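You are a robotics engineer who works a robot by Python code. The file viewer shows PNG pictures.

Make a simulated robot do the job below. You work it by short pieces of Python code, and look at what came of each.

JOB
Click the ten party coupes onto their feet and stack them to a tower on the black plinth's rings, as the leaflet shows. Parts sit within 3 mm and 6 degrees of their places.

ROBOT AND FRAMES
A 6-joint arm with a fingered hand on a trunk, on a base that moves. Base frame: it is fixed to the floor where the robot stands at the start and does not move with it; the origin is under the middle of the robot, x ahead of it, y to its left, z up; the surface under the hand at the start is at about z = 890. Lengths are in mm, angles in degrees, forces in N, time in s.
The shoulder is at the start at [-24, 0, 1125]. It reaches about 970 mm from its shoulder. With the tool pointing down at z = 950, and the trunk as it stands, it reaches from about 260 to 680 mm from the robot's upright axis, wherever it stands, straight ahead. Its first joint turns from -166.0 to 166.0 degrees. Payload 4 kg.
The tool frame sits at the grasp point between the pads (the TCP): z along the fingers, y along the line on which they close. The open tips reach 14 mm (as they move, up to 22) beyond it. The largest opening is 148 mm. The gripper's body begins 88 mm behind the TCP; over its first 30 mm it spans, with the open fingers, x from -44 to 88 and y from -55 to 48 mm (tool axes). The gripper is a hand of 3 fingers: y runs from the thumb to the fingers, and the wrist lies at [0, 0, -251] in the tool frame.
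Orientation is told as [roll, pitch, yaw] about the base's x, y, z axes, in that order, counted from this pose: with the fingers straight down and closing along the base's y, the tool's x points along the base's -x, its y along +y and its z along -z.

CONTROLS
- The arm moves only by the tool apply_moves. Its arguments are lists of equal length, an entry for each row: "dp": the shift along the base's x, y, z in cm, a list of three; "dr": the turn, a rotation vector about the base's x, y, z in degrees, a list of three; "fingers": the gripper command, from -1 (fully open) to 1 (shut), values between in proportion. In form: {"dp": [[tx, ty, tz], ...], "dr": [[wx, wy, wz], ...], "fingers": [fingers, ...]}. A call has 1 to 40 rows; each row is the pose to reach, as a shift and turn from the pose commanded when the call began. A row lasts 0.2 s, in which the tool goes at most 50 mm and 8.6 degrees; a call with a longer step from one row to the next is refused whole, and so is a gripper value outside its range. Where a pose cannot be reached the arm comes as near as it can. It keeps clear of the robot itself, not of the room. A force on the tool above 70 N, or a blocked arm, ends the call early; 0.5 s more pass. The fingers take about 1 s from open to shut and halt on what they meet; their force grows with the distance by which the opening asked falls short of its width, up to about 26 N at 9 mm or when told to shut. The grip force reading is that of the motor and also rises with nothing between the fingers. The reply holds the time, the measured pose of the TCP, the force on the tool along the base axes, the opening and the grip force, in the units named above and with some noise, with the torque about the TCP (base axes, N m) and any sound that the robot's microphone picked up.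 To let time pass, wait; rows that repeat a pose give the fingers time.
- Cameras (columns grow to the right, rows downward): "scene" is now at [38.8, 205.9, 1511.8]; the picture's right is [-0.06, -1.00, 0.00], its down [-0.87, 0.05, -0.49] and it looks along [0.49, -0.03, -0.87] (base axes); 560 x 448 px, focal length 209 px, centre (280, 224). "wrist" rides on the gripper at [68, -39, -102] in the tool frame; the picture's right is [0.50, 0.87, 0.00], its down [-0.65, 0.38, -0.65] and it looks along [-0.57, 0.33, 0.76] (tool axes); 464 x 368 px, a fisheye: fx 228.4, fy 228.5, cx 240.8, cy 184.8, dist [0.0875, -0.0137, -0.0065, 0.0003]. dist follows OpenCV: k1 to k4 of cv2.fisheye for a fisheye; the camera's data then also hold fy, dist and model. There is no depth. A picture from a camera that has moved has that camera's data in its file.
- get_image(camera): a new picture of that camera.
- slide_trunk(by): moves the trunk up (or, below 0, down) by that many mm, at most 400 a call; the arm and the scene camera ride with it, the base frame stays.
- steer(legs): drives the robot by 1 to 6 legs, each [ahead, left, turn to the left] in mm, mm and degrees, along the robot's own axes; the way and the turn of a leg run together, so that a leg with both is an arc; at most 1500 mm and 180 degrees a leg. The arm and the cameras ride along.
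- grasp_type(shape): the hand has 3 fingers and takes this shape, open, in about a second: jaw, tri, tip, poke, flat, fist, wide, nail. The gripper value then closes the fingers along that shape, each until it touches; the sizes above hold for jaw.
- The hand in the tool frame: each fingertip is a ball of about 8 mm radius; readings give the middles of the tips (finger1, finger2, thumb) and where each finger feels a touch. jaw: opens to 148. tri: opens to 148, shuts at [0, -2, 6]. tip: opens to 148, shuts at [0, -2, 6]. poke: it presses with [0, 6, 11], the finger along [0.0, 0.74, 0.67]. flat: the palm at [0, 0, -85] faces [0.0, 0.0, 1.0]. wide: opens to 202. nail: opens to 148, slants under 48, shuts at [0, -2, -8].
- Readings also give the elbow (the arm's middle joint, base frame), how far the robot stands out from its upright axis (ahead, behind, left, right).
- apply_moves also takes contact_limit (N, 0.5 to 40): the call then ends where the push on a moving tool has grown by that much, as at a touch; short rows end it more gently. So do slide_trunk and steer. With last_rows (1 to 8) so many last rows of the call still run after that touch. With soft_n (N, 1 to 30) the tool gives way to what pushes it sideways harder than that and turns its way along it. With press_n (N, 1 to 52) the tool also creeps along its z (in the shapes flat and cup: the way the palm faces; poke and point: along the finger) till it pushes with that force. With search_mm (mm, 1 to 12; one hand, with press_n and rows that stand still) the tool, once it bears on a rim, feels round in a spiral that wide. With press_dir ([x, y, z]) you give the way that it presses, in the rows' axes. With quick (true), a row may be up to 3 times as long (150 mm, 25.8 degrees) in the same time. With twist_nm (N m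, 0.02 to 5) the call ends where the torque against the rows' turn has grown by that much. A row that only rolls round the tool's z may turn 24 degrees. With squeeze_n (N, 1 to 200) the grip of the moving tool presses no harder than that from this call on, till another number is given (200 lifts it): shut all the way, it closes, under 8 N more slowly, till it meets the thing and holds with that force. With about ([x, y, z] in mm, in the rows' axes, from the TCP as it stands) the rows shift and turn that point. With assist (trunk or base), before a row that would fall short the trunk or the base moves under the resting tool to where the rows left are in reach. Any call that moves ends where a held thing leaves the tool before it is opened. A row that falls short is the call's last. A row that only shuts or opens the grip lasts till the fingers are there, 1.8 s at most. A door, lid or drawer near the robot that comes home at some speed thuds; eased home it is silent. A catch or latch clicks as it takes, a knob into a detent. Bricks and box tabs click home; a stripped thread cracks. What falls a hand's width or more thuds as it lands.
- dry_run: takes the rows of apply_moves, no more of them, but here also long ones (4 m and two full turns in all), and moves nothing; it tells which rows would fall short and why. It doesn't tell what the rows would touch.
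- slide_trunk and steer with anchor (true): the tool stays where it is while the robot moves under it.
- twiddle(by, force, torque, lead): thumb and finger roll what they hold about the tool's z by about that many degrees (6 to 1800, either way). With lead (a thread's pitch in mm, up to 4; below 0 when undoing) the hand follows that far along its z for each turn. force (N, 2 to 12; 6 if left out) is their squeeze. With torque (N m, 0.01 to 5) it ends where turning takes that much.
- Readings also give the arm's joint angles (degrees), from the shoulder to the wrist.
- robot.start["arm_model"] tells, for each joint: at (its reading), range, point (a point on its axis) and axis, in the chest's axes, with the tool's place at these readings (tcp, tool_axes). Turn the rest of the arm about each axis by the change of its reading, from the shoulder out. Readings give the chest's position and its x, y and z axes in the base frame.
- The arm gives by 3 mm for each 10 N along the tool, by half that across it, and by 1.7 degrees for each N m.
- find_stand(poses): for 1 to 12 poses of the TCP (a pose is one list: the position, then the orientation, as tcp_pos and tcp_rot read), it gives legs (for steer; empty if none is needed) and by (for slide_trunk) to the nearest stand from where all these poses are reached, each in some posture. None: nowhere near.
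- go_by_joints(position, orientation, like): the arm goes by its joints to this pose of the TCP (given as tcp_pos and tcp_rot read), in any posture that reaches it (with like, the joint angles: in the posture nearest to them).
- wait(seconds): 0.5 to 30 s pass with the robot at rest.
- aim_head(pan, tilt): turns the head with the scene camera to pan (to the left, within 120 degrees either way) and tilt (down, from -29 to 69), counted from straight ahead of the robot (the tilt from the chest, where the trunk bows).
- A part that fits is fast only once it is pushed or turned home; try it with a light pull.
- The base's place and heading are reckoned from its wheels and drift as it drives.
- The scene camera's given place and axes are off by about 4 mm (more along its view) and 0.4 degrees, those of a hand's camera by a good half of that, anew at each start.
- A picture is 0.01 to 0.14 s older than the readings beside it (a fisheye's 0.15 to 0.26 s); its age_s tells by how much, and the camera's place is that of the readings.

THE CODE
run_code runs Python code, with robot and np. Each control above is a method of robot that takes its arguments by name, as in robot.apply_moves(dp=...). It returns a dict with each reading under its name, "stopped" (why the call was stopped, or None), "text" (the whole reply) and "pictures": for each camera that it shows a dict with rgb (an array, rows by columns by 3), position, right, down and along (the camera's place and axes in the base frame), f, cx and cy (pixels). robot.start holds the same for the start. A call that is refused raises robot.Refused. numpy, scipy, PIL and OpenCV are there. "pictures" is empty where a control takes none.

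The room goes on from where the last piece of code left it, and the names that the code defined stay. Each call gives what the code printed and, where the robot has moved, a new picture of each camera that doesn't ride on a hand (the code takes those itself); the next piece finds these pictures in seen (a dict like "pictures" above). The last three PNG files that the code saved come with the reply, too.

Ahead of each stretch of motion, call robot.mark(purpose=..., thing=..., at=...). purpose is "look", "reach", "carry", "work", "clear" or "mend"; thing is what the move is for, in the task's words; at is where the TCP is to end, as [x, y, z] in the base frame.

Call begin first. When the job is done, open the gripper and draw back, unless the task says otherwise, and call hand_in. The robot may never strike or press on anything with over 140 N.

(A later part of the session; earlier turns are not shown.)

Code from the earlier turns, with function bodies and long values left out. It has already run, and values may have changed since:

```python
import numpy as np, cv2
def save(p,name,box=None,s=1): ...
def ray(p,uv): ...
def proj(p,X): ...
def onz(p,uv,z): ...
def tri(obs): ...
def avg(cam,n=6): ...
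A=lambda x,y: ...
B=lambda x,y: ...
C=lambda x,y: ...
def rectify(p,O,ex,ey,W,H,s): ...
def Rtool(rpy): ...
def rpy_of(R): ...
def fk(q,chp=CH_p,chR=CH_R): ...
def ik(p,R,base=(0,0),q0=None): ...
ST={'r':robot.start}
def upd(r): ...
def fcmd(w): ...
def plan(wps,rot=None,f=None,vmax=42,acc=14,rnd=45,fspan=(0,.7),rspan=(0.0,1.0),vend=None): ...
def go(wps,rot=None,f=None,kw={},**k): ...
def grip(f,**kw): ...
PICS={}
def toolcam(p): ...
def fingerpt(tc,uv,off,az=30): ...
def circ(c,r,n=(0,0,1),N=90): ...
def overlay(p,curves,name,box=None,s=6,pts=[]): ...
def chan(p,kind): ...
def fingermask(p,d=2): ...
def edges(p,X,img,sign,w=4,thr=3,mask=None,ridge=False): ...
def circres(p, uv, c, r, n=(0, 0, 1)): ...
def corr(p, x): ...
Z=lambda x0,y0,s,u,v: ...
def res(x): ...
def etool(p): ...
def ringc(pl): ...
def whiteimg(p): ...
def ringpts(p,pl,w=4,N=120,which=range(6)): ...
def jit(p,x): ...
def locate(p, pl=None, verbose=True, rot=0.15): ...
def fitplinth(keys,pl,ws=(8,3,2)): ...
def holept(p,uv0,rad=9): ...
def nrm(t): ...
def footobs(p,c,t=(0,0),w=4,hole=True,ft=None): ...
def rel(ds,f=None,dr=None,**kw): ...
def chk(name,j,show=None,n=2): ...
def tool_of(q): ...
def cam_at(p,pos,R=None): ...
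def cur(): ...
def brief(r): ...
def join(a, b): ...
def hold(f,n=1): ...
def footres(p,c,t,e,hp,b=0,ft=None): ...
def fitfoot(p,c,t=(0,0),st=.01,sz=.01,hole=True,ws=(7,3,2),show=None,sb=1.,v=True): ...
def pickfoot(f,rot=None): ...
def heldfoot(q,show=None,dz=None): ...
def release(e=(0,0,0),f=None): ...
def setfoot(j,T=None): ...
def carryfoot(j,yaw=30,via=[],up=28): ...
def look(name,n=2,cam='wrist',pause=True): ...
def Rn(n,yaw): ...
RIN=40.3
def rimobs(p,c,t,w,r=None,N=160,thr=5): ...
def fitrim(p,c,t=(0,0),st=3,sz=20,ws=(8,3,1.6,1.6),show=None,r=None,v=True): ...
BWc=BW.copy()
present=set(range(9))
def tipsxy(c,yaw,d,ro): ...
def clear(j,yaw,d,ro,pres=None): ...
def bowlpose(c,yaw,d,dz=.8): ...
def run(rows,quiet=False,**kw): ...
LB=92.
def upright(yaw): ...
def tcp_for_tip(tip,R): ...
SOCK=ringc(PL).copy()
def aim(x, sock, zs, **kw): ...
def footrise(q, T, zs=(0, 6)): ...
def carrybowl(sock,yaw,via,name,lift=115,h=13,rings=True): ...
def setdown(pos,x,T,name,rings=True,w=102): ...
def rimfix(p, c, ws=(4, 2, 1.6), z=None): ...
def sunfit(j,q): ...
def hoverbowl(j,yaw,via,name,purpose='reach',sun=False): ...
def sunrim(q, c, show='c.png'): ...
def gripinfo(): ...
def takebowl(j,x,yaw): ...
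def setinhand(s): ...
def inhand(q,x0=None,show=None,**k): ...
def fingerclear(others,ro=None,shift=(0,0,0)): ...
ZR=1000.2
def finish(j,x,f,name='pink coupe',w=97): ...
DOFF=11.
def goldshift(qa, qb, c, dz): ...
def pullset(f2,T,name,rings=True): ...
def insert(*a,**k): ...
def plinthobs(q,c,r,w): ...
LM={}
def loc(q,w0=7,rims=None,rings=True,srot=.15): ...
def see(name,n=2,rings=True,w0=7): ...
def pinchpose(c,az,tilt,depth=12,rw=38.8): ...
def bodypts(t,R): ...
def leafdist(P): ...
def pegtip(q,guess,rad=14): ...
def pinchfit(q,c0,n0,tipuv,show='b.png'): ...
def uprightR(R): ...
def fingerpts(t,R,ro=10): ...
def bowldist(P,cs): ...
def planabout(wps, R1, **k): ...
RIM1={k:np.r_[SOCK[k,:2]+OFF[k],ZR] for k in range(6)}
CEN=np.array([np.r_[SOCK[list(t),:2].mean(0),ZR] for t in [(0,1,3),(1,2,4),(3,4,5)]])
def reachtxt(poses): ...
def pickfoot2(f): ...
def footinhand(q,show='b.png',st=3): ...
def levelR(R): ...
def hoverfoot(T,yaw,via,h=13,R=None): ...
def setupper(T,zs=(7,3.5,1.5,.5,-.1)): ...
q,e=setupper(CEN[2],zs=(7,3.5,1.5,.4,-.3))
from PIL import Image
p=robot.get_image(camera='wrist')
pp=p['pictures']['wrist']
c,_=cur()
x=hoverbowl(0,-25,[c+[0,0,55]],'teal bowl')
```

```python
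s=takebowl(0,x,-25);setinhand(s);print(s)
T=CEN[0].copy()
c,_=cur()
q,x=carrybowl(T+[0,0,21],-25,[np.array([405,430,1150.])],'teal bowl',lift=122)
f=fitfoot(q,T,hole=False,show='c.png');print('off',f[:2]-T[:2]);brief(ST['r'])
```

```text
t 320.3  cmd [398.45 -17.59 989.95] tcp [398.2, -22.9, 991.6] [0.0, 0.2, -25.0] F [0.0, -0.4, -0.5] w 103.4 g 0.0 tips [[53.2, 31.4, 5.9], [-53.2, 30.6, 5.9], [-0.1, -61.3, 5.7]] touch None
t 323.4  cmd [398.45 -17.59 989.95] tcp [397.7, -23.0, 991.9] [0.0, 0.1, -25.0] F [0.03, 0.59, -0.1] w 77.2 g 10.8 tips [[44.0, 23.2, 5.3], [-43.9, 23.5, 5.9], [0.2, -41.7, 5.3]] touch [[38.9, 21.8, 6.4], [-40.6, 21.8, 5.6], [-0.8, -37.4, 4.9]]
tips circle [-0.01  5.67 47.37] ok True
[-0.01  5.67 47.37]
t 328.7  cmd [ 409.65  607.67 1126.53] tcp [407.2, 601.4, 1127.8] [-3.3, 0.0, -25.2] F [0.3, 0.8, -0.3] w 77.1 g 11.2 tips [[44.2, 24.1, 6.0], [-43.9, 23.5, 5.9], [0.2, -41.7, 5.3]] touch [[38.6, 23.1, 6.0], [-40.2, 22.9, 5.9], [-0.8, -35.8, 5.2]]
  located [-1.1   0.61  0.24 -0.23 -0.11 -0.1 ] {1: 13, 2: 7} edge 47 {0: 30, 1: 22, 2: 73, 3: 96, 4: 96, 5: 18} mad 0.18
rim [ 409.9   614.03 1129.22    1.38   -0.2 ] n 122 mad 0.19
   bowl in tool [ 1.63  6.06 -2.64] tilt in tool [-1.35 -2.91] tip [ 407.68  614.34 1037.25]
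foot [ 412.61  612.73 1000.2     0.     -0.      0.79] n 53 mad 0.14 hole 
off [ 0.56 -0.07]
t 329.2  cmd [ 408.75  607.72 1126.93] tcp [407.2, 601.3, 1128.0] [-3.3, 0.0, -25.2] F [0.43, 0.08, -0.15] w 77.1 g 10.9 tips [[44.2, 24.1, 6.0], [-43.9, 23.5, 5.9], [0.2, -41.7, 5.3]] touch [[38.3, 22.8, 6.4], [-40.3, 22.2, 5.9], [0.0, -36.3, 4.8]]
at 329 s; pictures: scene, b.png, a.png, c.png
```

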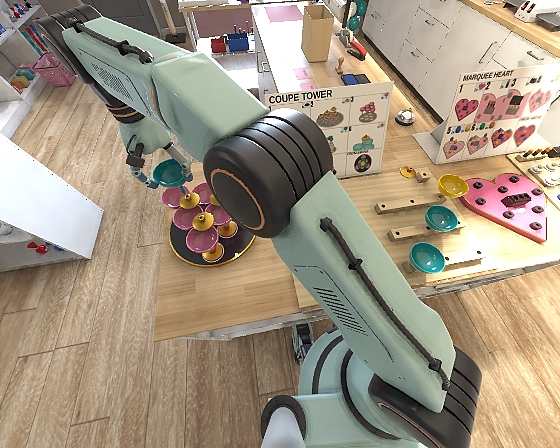

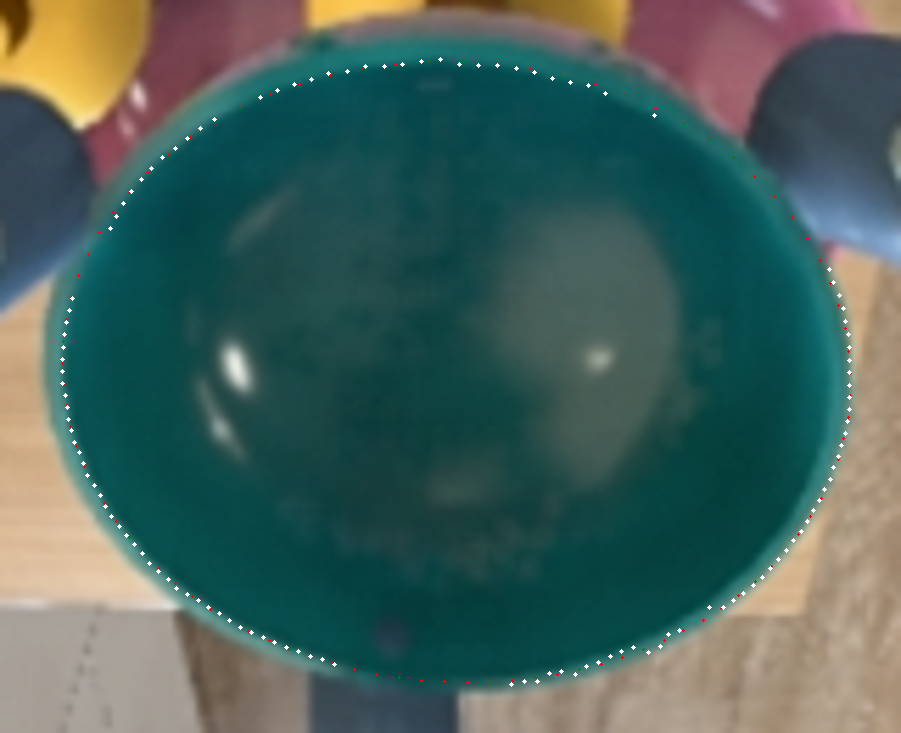

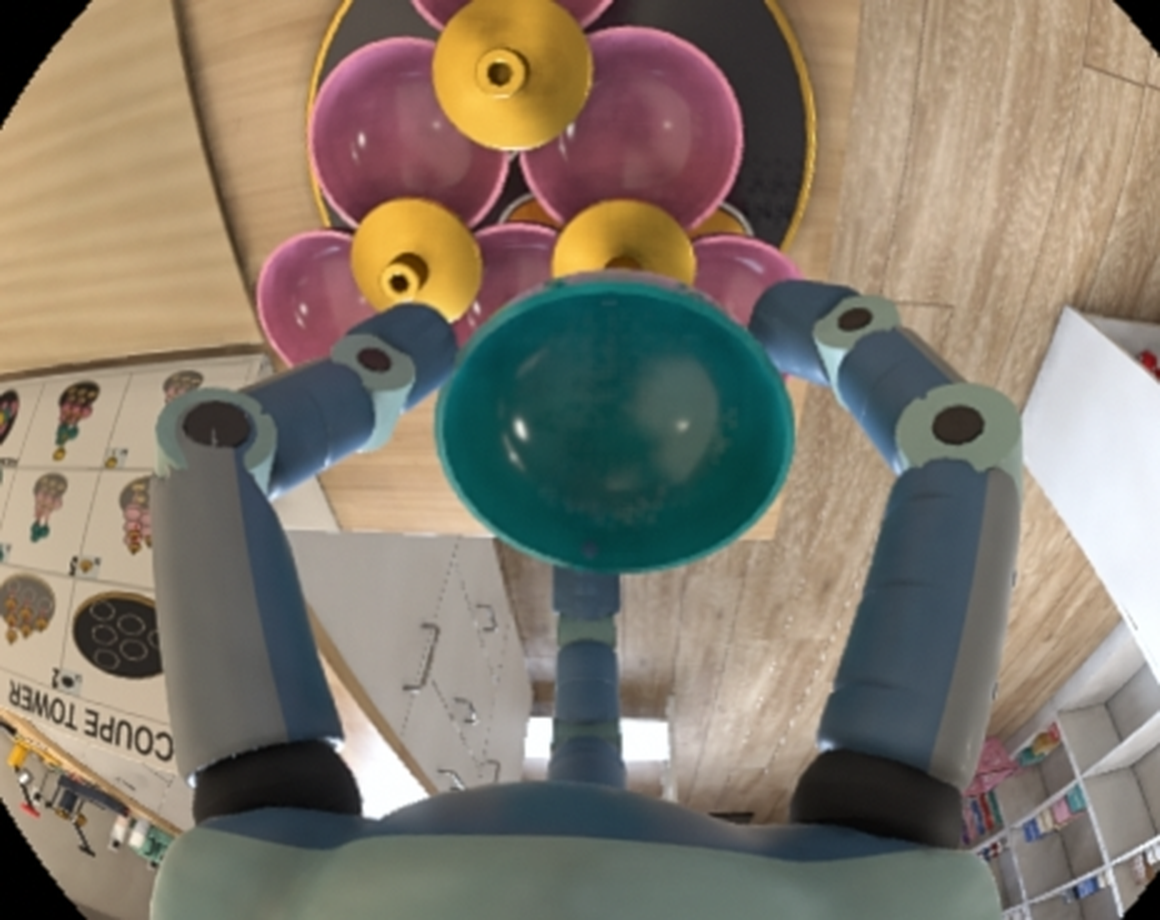

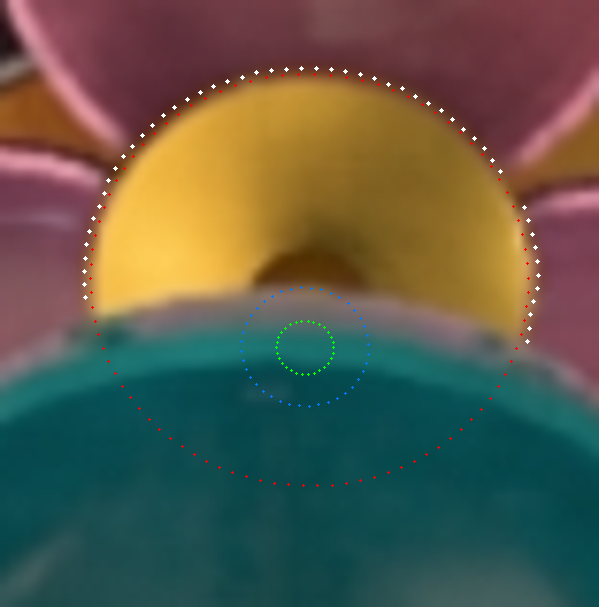

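```python
_rimobs0=rimobs
def rimobs(p,c,t,w,r=None,N=160,thr=5):
    r=RIN if r is None else r
    I=p['rgb'].astype(float);R_,G_,B_=I[...,0],I[...,1],I[...,2]
    # colour of this bowl
    u=proj(p,circ(np.array(c,float),r*.8,nrm(t),24));u=u[(u[:,0]>0)&(u[:,0]<463)&(u[:,1]>0)&(u[:,1]<311)].round().astype(int)
    if len(u)<3: return np.zeros((0,2))
    col=np.median(I[u[:,1],u[:,0]],0)
    if c[2]<1050 and not(col[1]>col[0]*1.6 and abs(col[1]-col[2])<.25*col[1]): return _rimobs0(p,c,t,w,r,N,thr)
    img=(G_+B_)/2-ST.get('kR',.35)*R_
    fm=((B_>R_*1.15)&(B_>G_*1.15))|((G_>R_*1.0)&(G_>B_*1.06)&(G_<R_*1.25)&(G_>60))
    fm=cv2.morphologyEx(fm.astype(np.uint8),cv2.MORPH_OPEN,np.ones((3,3),np.uint8))
    fm=cv2.dilate(fm,np.ones((5,5),np.uint8))>0
    fm|=cv2.dilate((I.min(2)>150).astype(np.uint8),np.ones((5,5),np.uint8))>0
    fm[312:]=True
    e,ids=edges(p,circ(c,r,nrm(t),N),img,1,w=w,mask=fm,thr=thr*.6);return e
qh=PICS['b0h_q']
for k in [.15,.35,.6,.9]:
    ST['kR']=k;print(k);xh=fitrim(qh,BWc[0],sz=2);x=fitrim(q,np.array([409.9,613.5,1128]),t=(0,0),show='b.png' if k==.35 else None,ws=(5,3,1.6,1.6));print('tip',x[:3]-LB*nrm(x[3:]))
ST['kR']=.35
```

```text
0.15
rim [403.25  -7.59 988.75  -0.28   0.08] n 158 mad 0.10
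rim [ 411.97  613.02 1126.01   -0.36   -0.4 ] n 136 mad 0.10
tip [ 412.55  613.66 1034.01]
0.35
rim [403.33  -7.57 988.52  -0.08   0.05] n 157 mad 0.10
rim [ 412.01  613.   1125.91   -0.29   -0.32] n 127 mad 0.10
tip [ 412.48  613.51 1033.91]
0.6
rim [403.49  -7.54 988.05   0.3   -0.03] n 85 mad 0.10
rim [ 412.03  612.98 1125.77   -0.09   -0.25] n 100 mad 0.09
tip [ 412.17  613.38 1033.77]
0.9
rim [403.92  -7.35 989.8   -3.97  -0.76] n 20 mad 0.10
rim [ 414.27  613.93 1120.58   -0.42   -3.81] n 50 mad 0.10
tip [ 414.94  620.05 1028.79]
at 329 s; pictures: b.png
```

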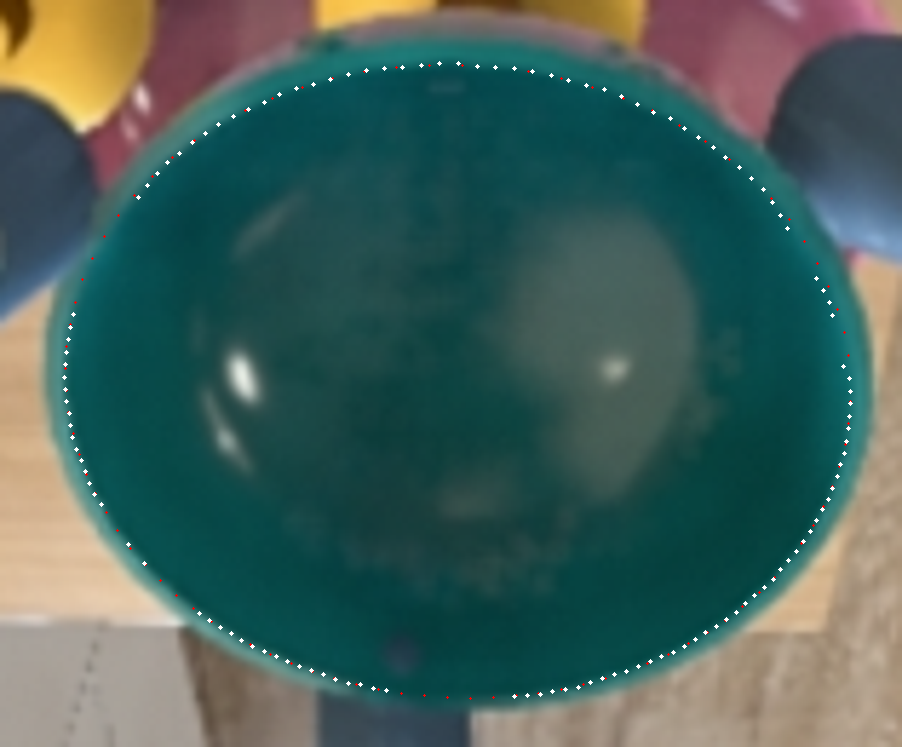

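```python
ST['kR']=.25
x=inhand(q,x0=np.array([412.,613,1126]),ws=(3,1.6,1.6))
snap,depth,q,x,f2=insert(x,f,'teal coupe')
print(ST['r']['text'][:200]);print('foot off',f2[:2]-T[:2],'rim off',x[:2]-T[:2])
```

```text
rim [ 412.01  613.02 1125.93   -0.39   -0.37] n 131 mad 0.10
   bowl in tool [-0.71  6.22  0.65] tilt in tool [ 0.19 -3.81] tip [ 412.62  613.61 1033.93]
t 331.9 STOP stopped in row 9: the force on the tool changed by as much as was aske cmd [ 409.37  607.44 1104.73] tcp [408.9, 601.4, 1105.8] [-3.9, 0.4, -25.2] F [-0.4, 0.9, 1.1] w 77.4 g 10.9 tips [[44.2, 24.1, 6.0], [-44.9, 24.8, 6.4], [0.2, -41.7, 5.3]] touch [[38.8, 23.0, 5.4], [-40.0, 23.6, 5.5], [-0.3, -35.9, 5.3]]
   !! heard: snap
  located [ 0.85  0.23 -0.02 -0.22  0.08 -0.05] {1: 15} edge 45 {0: 30, 1: 24, 2: 67, 3: 97, 4: 97} mad 0.18
rim [ 413.14  612.8  1103.65    0.17    0.19] n 131 mad 0.10
   bowl in tool [-0.42  6.42  0.54] tilt in tool [ 0.11 -3.57] tip [ 412.87  612.5  1011.65]
foot [ 413.74  612.17 1000.2     0.     -0.      1.09] n 45 mad 0.19 hole 
snap True depth 9.6
time_s: 332.4
tcp_pos: [408.9, 601.4, 1105.8]
tcp_rot: [-3.9, 0.4, -25.2]
contact_force: [0.1, 0.1, 1.0]
mean force: [-0.66, 0.39, 0.79]
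wrist_torque: [0.03, 0.0, 0.0]
grip_width: 77.2
gripper_force: 
foot off [ 1.68 -0.63] rim off [ 1.08 -0.  ]
at 332 s; pictures: scene, a.png
```

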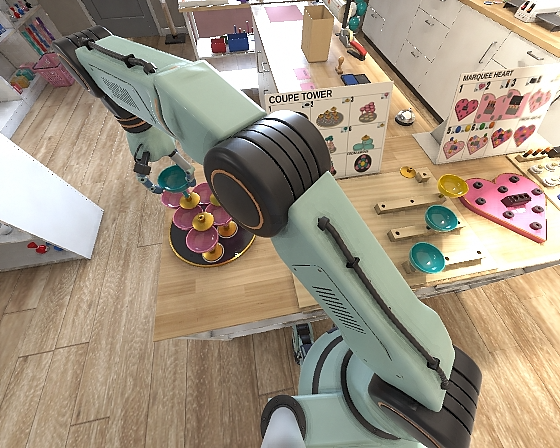

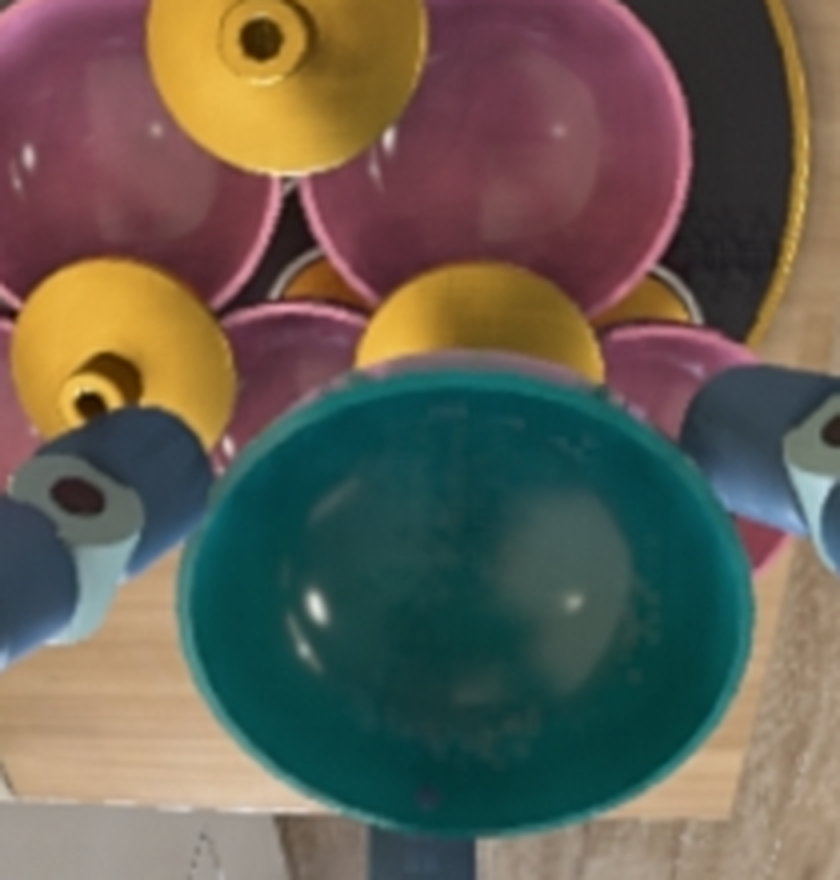

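```python
came,pos,x=pullset(f2,T,'teal coupe');print(pos-T[:2],(x[:3]-104*nrm(x[3:]))[:2]-T[:2])
```

```text
t 333.1  cmd [ 410.07  607.2  1109.61] tcp [409.4, 600.4, 1110.8] [-3.9, 0.3, -25.2] F [1.3, 0.7, -0.7] w 76.9 g 11.3 tips [[44.2, 24.1, 6.0], [-44.9, 24.8, 6.4], [0.2, -41.7, 5.3]] touch [[38.7, 22.8, 6.4], [-40.8, 23.0, 6.1], [-0.7, -36.3, 4.9]]
  located [-0.06  0.46 -0.89 -0.2  -0.05 -0.13] {1: 16, 2: 8} edge 44 {0: 30, 2: 71, 3: 96, 4: 97, 5: 16} mad 0.18
rim [ 413.06  612.54 1107.6    -0.05    0.07] n 121 mad 0.10
   bowl in tool [-0.4   6.23  0.79] tilt in tool [ 0.26 -3.77] tip [ 413.13  612.43 1015.6 ]
edge moved -0.29 px; left behind would be 1.03
came along True
[ 1.6  -0.89] [ 1.09 -0.39]
at 334 s; pictures: scene, b.png
```

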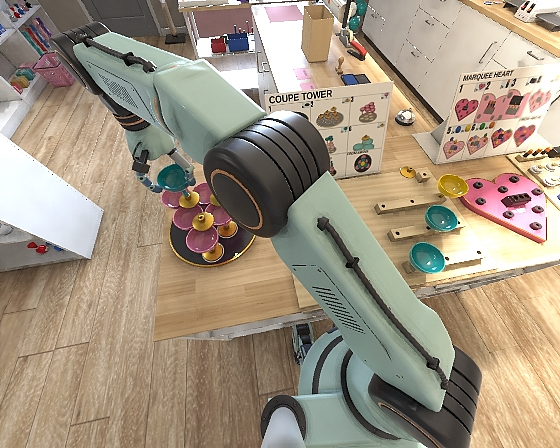

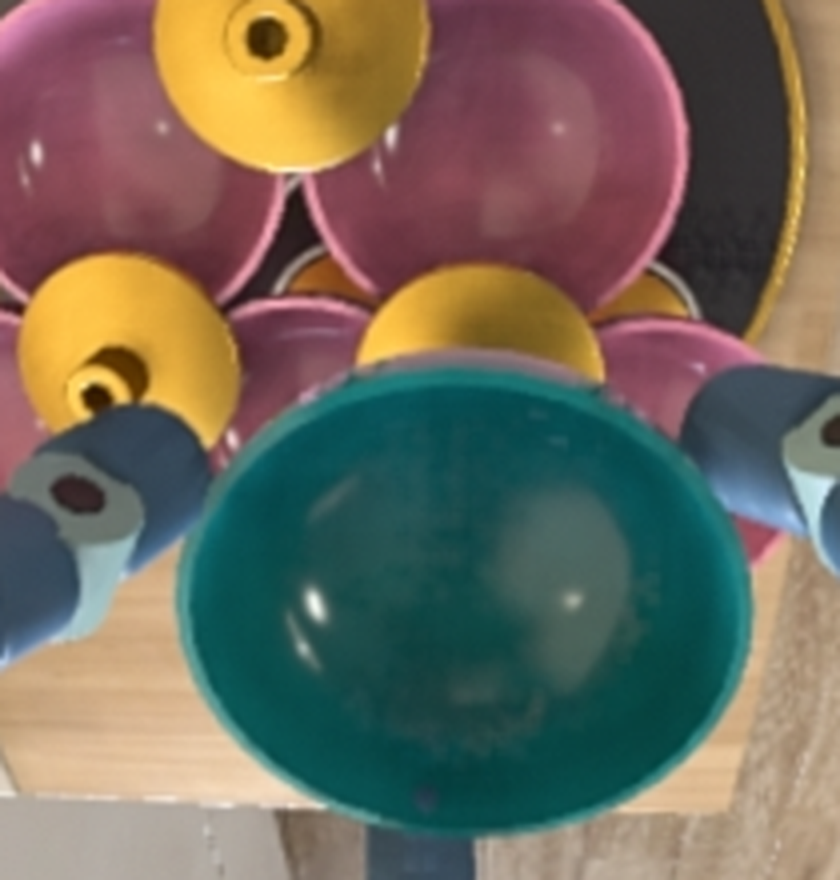

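```python
q,x=setdown((x[:3]-104*nrm(x[3:]))[:2]*.7+pos*.3,x,T,'teal coupe',w=97)
TR={0:x[:3].copy()}
for k in LM:
    y=rimfix(q,LM[k],z=ZR)
    if y is not None: print('coupe',k+1,y[0][:2]-SOCK[k,:2],np.round(y[1:],2))
for k in (1,2):
    y=fitfoot(q,CEN[k]);print('foot',k,y[:2]-CEN[k,:2])
```

```text
shift [-1.16  0.46  0.  ]
t 334.7  cmd [ 408.93  607.58 1103.5 ] tcp [407.4, 601.4, 1105.4] [-3.9, 0.3, -25.2] F [0.2, 1.7, 0.9] w 78.5 g 5.8 tips [[45.1, 22.6, 6.1], [-44.6, 23.4, 6.0], [-0.8, -43.8, 4.3]] touch [[39.5, 21.8, 6.4], [-40.0, 21.5, 6.2], [-1.6, -37.1, 4.4]]
t 336.0  cmd [ 408.93  607.58 1103.5 ] tcp [407.4, 601.3, 1104.9] [-3.9, 0.4, -25.2] F [-0.07, -0.05, 0.33] w 97.4 g 0.0 tips [[50.1, 27.4, 6.2], [-49.5, 27.8, 6.4], [-0.3, -58.0, 6.5]] touch None
  located [-0.39  0.81  0.58 -0.21 -0.09  0.  ] {1: 15, 2: 8} edge 44 {0: 41, 1: 23, 2: 91, 3: 105, 4: 96} mad 0.19
rim [ 411.16  612.71 1103.72   -0.15    0.07] n 137 mad 0.10
   bowl in tool [-0.24  5.32  0.14] tilt in tool [ 0.35 -3.81] tip [ 411.4   612.6  1011.72]
foot [ 411.9   612.17 1000.2     0.     -0.      0.81] n 44 mad 0.23 hole 
OFF rim [-0.9  -0.09] foot [-0.15 -0.63]
coupe 1 [0.38 0.86] [-0.01 36.    0.11]
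coupe 3 [ 0.22 -1.43] [-0.23 90.    0.1 ]
coupe 4 [-0.5  0.3] [ -0.09 101.     0.1 ]
coupe 5 [0.75 0.16] [-0.09 94.    0.1 ]
foot [ 417.25  523.17 1000.2     0.      0.      0.87] n 58 mad 0.28 hole [-2.7  -2.65]
foot 1 [ 0.52 -1.2 ]
foot [ 336.83  564.6  1000.2     0.      0.      0.39] n 69 mad 0.23 hole [-0.17 -0.06]
foot 2 [-0.98  0.06]
at 337 s; pictures: scene, c.png
```

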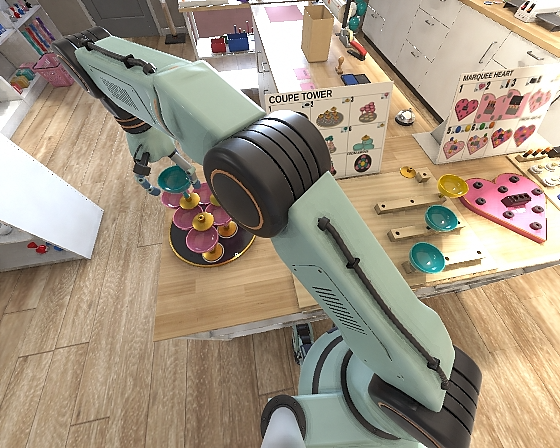

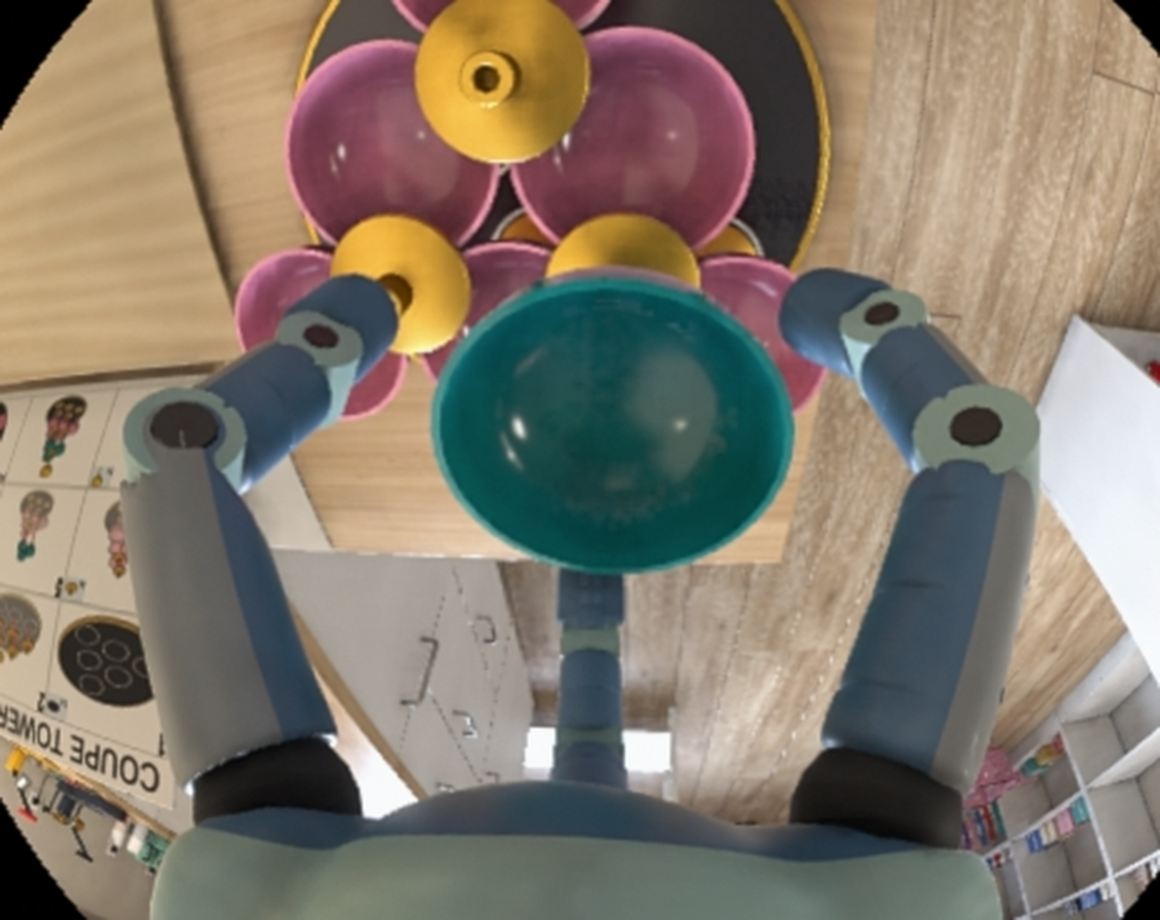

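```python
c,_=cur()
x=hoverbowl(4,3,[c+[0,0,55],np.array([380,400,1150.])],'teal bowl')
print(bowldist(fingerpts(bowlpose(x,3,DOFF),Rtool([0,0,3]),61),[BWc[k] for k in present if k!=4]))
```

```text
t 341.5  cmd [ 311.65 -134.55 1018.2 ] tcp [310.3, -141.5, 1018.6] [0.1, 0.0, 2.9] F [-0.1, -0.1, -0.1] w 105.0 g 0.0 tips [[53.4, 31.8, 5.9], [-52.4, 29.7, 5.5], [0.0, -61.1, 5.9]] touch None
rim [ 311.   -125.06  990.45    0.03    0.09] n 135 mad 0.10
expected [ 311.07 -123.57  990.4 ]
46.11238810577293
at 342 s; pictures: scene, b.png, a.png
```

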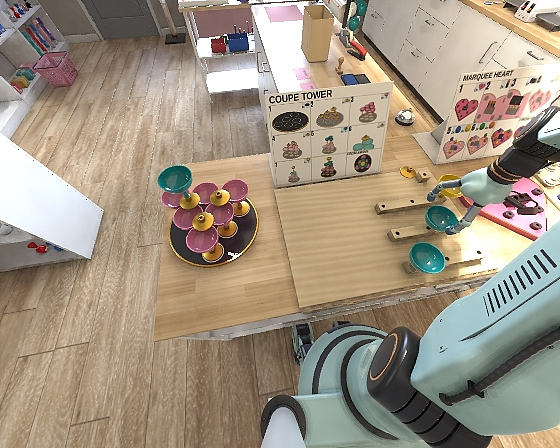

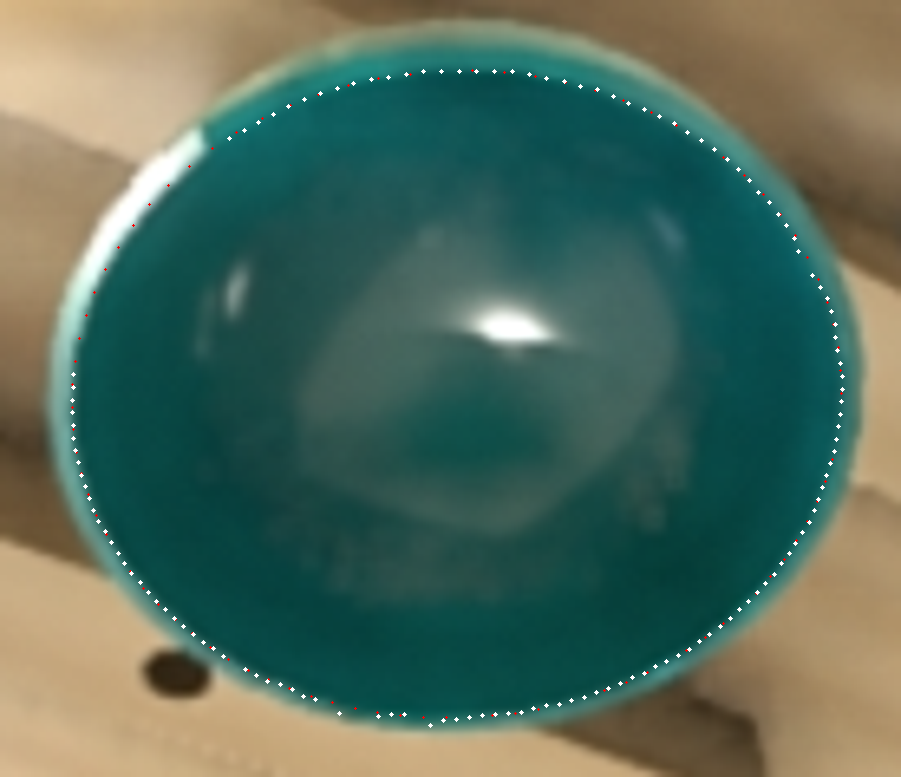

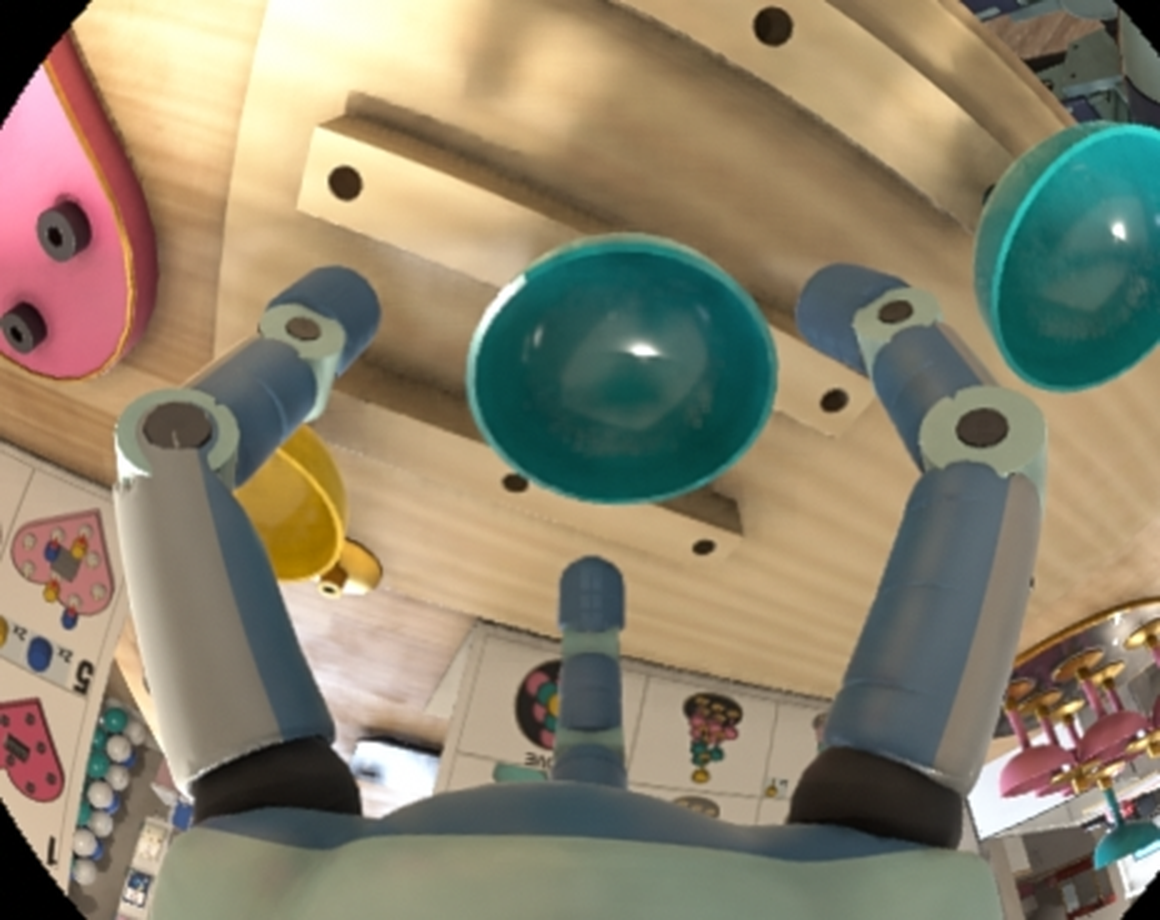

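```python
s=takebowl(4,x,3);setinhand(s);print(s)
T=CEN[1].copy()
q,x=carrybowl(T+[0,0,21],3,[np.array([402,380,1152.])],'teal bowl',lift=122)
f=fitfoot(q,T,hole=False,show='c.png');print('off',f[:2]-T[:2]);brief(ST['r'])
y=rimfix(q,TR[0],z=1103.7);print('neighbour',y and (y[0][:2]-CEN[0,:2],y[1:]));print(fingerclear([TR[0]]),fingerclear([TR[0]],57))
```

```text
t 343.1  cmd [ 311.57 -136.04  991.25] tcp [310.2, -141.4, 992.3] [0.0, 0.0, 3.0] F [-0.1, 0.0, 0.8] w 105.0 g 0.1 tips [[53.4, 31.8, 5.9], [-52.4, 29.7, 5.5], [0.0, -61.1, 5.9]] touch None
t 345.9  cmd [ 311.57 -136.04  991.25] tcp [309.9, -140.9, 992.4] [0.0, 0.0, 2.9] F [-0.13, 1.23, 0.01] w 76.4 g 11.5 tips [[44.9, 23.5, 6.1], [-44.0, 24.2, 7.0], [-0.3, -40.9, 4.4]] touch [[40.2, 22.8, 6.0], [-40.0, 22.1, 6.2], [-0.5, -35.0, 5.5]]
tips circle [ 0.32  6.73 47.63] ok True
[ 0.32  6.73 47.63]
t 351.2  cmd [ 417.39  517.67 1126.51] tcp [416.9, 512.6, 1128.5] [-2.6, 0.3, 2.7] F [0.0, -0.5, 0.6] w 76.3 g 10.9 tips [[44.9, 23.5, 6.1], [-44.0, 24.2, 7.0], [-0.3, -40.9, 4.4]] touch [[39.2, 23.5, 6.5], [-39.8, 23.3, 5.4], [-0.3, -35.2, 6.1]]
  located [-0.86 -0.22 -0.45 -0.04 -0.17  0.1 ] {3: 25, 6: 19} edge 32 {1: 28, 2: 74, 3: 66, 4: 95, 5: 85} mad 0.20
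rim [ 416.39  523.84 1124.71   -0.08   -0.69] n 127 mad 0.10
   bowl in tool [0.04 6.42 1.23] tilt in tool [ 0.32 -3.34] tip [ 416.53  524.96 1032.72]
foot [ 416.7   523.25 1000.2     0.     -0.      0.23] n 53 mad 0.16 hole 
off [-0.03 -1.12]
t 351.7  cmd [ 416.77  517.5  1126.24] tcp [416.9, 512.5, 1128.8] [-2.5, 0.4, 2.8] F [0.31, -0.08, -0.55] w 76.3 g 10.8 tips [[44.1, 24.0, 6.1], [-44.0, 24.2, 7.0], [-0.3, -40.9, 4.4]] touch [[39.6, 23.0, 5.9], [-39.8, 22.9, 5.1], [-1.2, -35.4, 5.0]]
neighbour (array([-1.12, -0.2 ]), (np.float64(0.022333867286373817), 33, np.float64(0.08973309257100273)))
[41.8] [41.0]
at 352 s; pictures: scene, b.png, a.png, c.png
```

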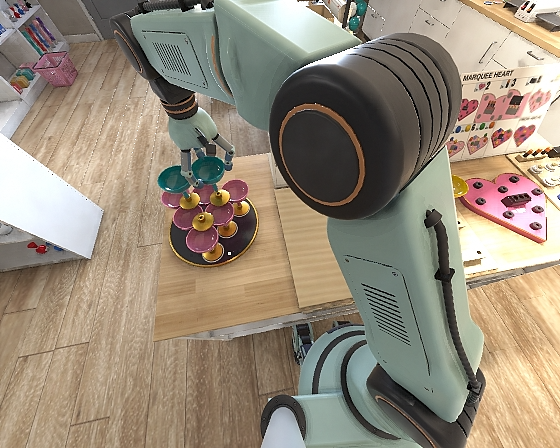

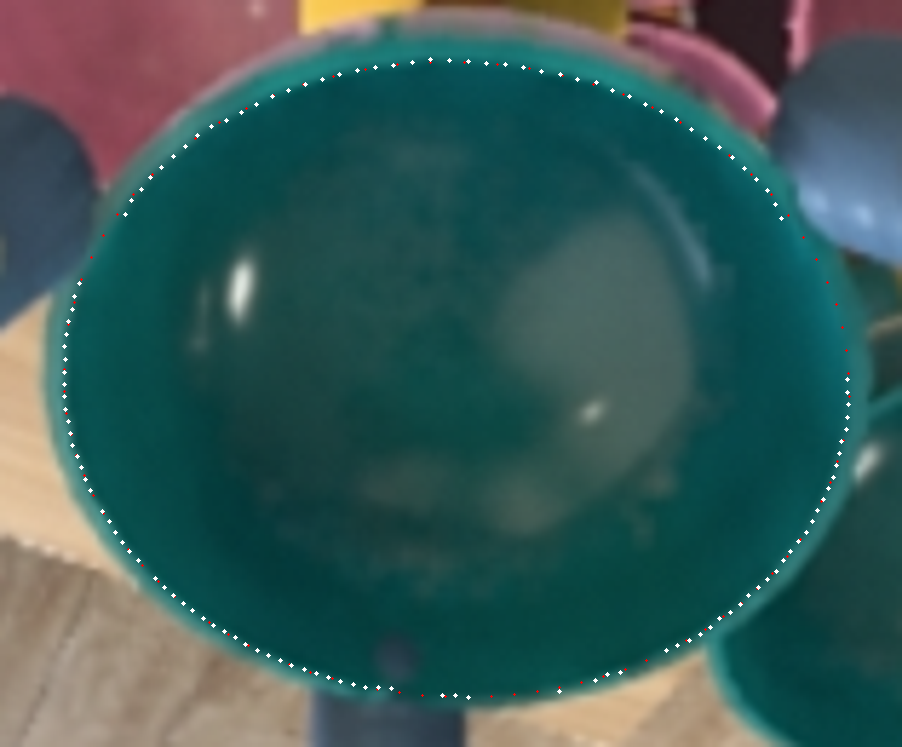

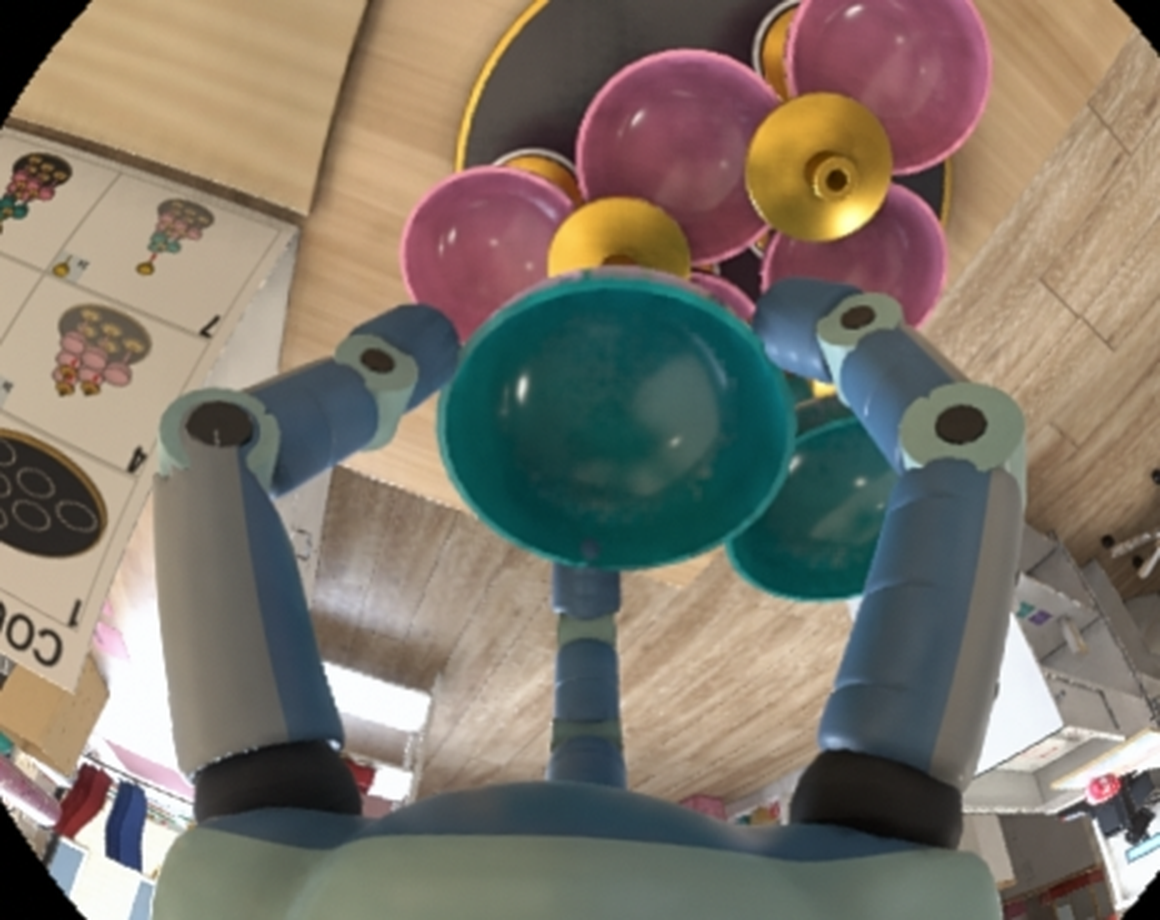

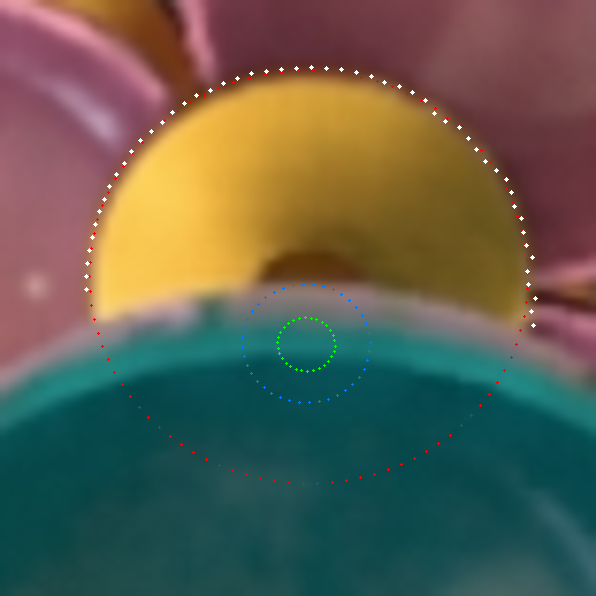

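```python
snap,depth,q,x,f2=insert(x,f,'teal coupe')
print('foot off',f2[:2]-T[:2],'rim off',x[:2]-T[:2])
if snap and depth>7.5:
    came,pos,x=pullset(f2,T,'teal coupe');print(pos-T[:2],(x[:3]-104*nrm(x[3:]))[:2]-T[:2])
```

```text
t 354.4 STOP stopped in row 9: the force on the tool changed by as much as was aske cmd [ 417.08  516.92 1104.94] tcp [416.6, 510.0, 1107.5] [-3.5, 0.4, 2.7] F [-0.3, 0.2, -0.1] w 76.4 g 10.8 tips [[44.0, 24.9, 5.6], [-44.4, 24.3, 5.2], [-0.3, -40.9, 4.4]] touch [[38.7, 22.5, 6.3], [-39.9, 22.8, 6.8], [-1.5, -34.4, 5.0]]
   !! heard: snap
  located [-0.67  0.49  0.65 -0.04 -0.13  0.07] {1: 6, 3: 28, 6: 22} edge 31 {2: 71, 3: 58, 4: 110, 5: 86} mad 0.21
rim [ 416.55  523.96 1103.85   -0.07    0.24] n 121 mad 0.10
   bowl in tool [-0.29  6.63  1.5 ] tilt in tool [ 0.38 -3.1 ] tip [ 416.66  523.57 1011.85]
foot [ 416.97  523.26 1000.2    -0.     -0.      0.26] n 44 mad 0.13 hole 
snap True depth 9.4
foot off [ 0.24 -1.11] rim off [-0.18 -0.41]
t 355.5  cmd [ 416.61  517.42 1110.73] tcp [417.6, 511.2, 1112.6] [-3.5, 0.4, 2.7] F [-0.3, 1.2, -0.3] w 76.3 g 11.2 tips [[44.0, 24.9, 5.6], [-44.3, 25.2, 6.5], [-0.3, -40.9, 4.4]] touch [[39.7, 22.8, 5.6], [-40.1, 23.0, 6.5], [-1.1, -35.0, 5.0]]
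  located [ 0.08 -0.19 -0.18  0.08 -0.12  0.09] {3: 28, 6: 22} edge 31 {2: 69, 3: 59, 4: 108, 5: 83} mad 0.20
rim [ 416.63  524.1  1108.99    0.01    0.48] n 127 mad 0.10
   bowl in tool [-0.13  6.71  1.37] tilt in tool [ 0.28 -2.86] tip [ 416.61  523.32 1016.99]
edge moved 0.10 px; left behind would be 1.47
came along True
[ 0.32 -0.97] [-0.12 -1.15]
at 356 s; pictures: scene, a.png, b.png
```

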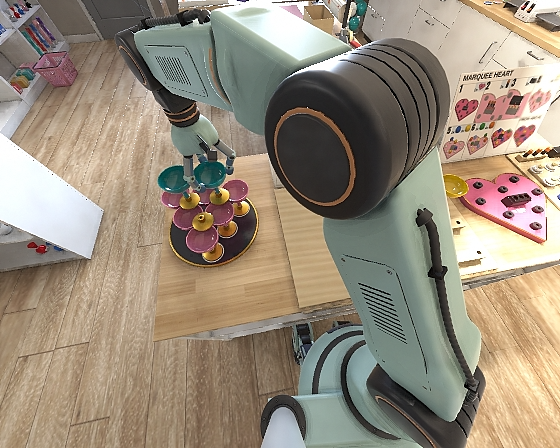

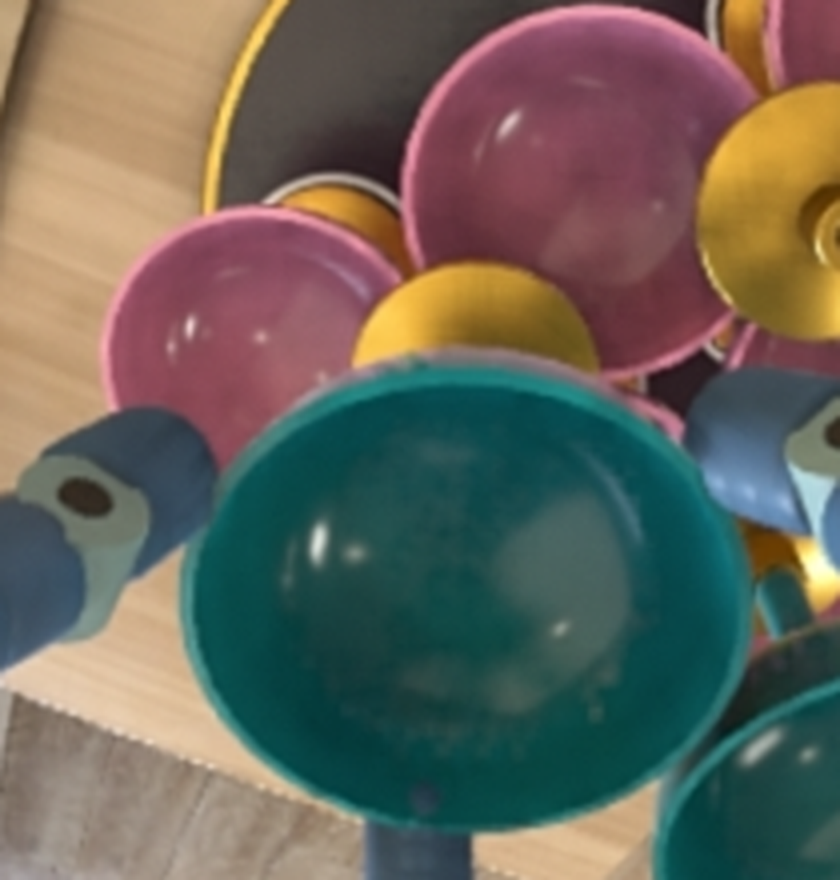

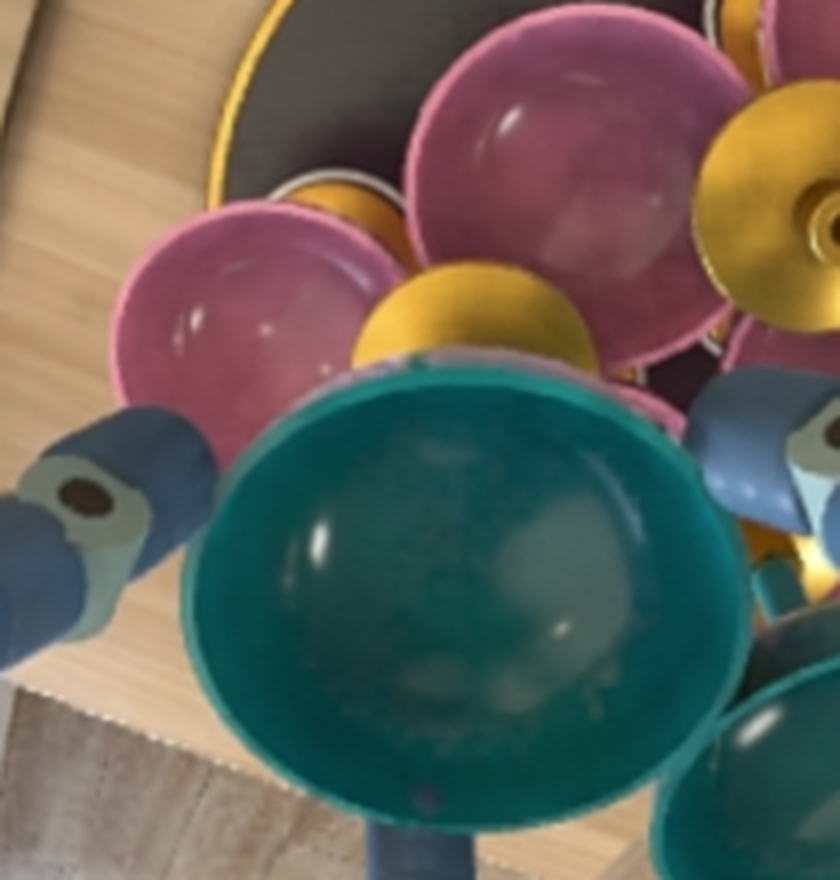

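```python
q,x=setdown(pos+[0,.3],x,T,'teal coupe',w=97)
TR[1]=x[:3].copy()
def report(q):
    for k in range(6):
        y=rimfix(q,RIM1[k] if 'RIM1' in globals() else LM[k],z=ZR)
        if y is not None: print('pink',k+1,y[0][:2]-SOCK[k,:2],np.round(y[1:],2))
    for k in TR:
        y=rimfix(q,TR[k],z=1103.75)
        if y is not None: print('teal',k,y[0][:2]-CEN[k,:2],np.round(y[1:],2))
report(q)
y=fitfoot(q,CEN[2]);print('foot',2,y[:2]-CEN[2,:2]);print(fingerclear([TR[1],TR[0]]))
```

```text
shift [-0.1   0.91  0.  ]
t 357.1  cmd [ 416.76  518.39 1105.45] tcp [416.1, 512.3, 1108.2] [-3.5, 0.4, 2.7] F [0.2, 0.1, -0.4] w 78.2 g 6.0 tips [[44.8, 24.9, 6.5], [-44.3, 25.2, 6.5], [-0.1, -41.2, 4.7]] touch [[39.6, 23.7, 6.5], [-39.8, 23.1, 6.2], [-1.2, -34.3, 4.8]]
t 358.1  cmd [ 416.76  518.39 1105.45] tcp [416.1, 512.4, 1108.1] [-3.5, 0.4, 2.7] F [0.38, -0.06, 0.2] w 98.4 g 0.0 tips [[51.4, 29.0, 6.2], [-50.7, 28.6, 5.9], [0.4, -56.2, 5.8]] touch None
  located [ 0.03 -0.25  0.32 -0.   -0.1   0.12] {3: 30, 6: 21} edge 31 {2: 87, 3: 59, 4: 109, 5: 85} mad 0.19
rim [ 416.7   523.96 1103.84   -0.01    0.04] n 133 mad 0.10
   bowl in tool [-0.12  5.79  1.7 ] tilt in tool [ 0.32 -3.3 ] tip [ 416.71  523.9  1011.84]
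foot [ 416.72  523.44 1000.2     0.     -0.     -0.09] n 46 mad 0.11 hole 
OFF rim [-0.02 -0.41] foot [-0.   -0.93]
pink 3 [ 0.14 -1.23] [-0.18 86.    0.1 ]
pink 4 [-0.52  0.34] [ 0.   57.    0.09]
pink 5 [0.52 0.19] [ -0.17 106.     0.1 ]
pink 6 [0.25 0.38] [-0.05 85.    0.1 ]
teal 0 [-1.2  -0.32] [ 0.02 58.    0.1 ]
teal 1 [ 0.04 -0.38] [  0.03 133.     0.1 ]
foot [ 336.51  565.02 1000.2     0.     -0.      0.16] n 92 mad 0.45 hole [ 0.26 -0.03]
foot 2 [-1.3   0.48]
[12.2, 39.6]
at 359 s; pictures: scene, c.png
```

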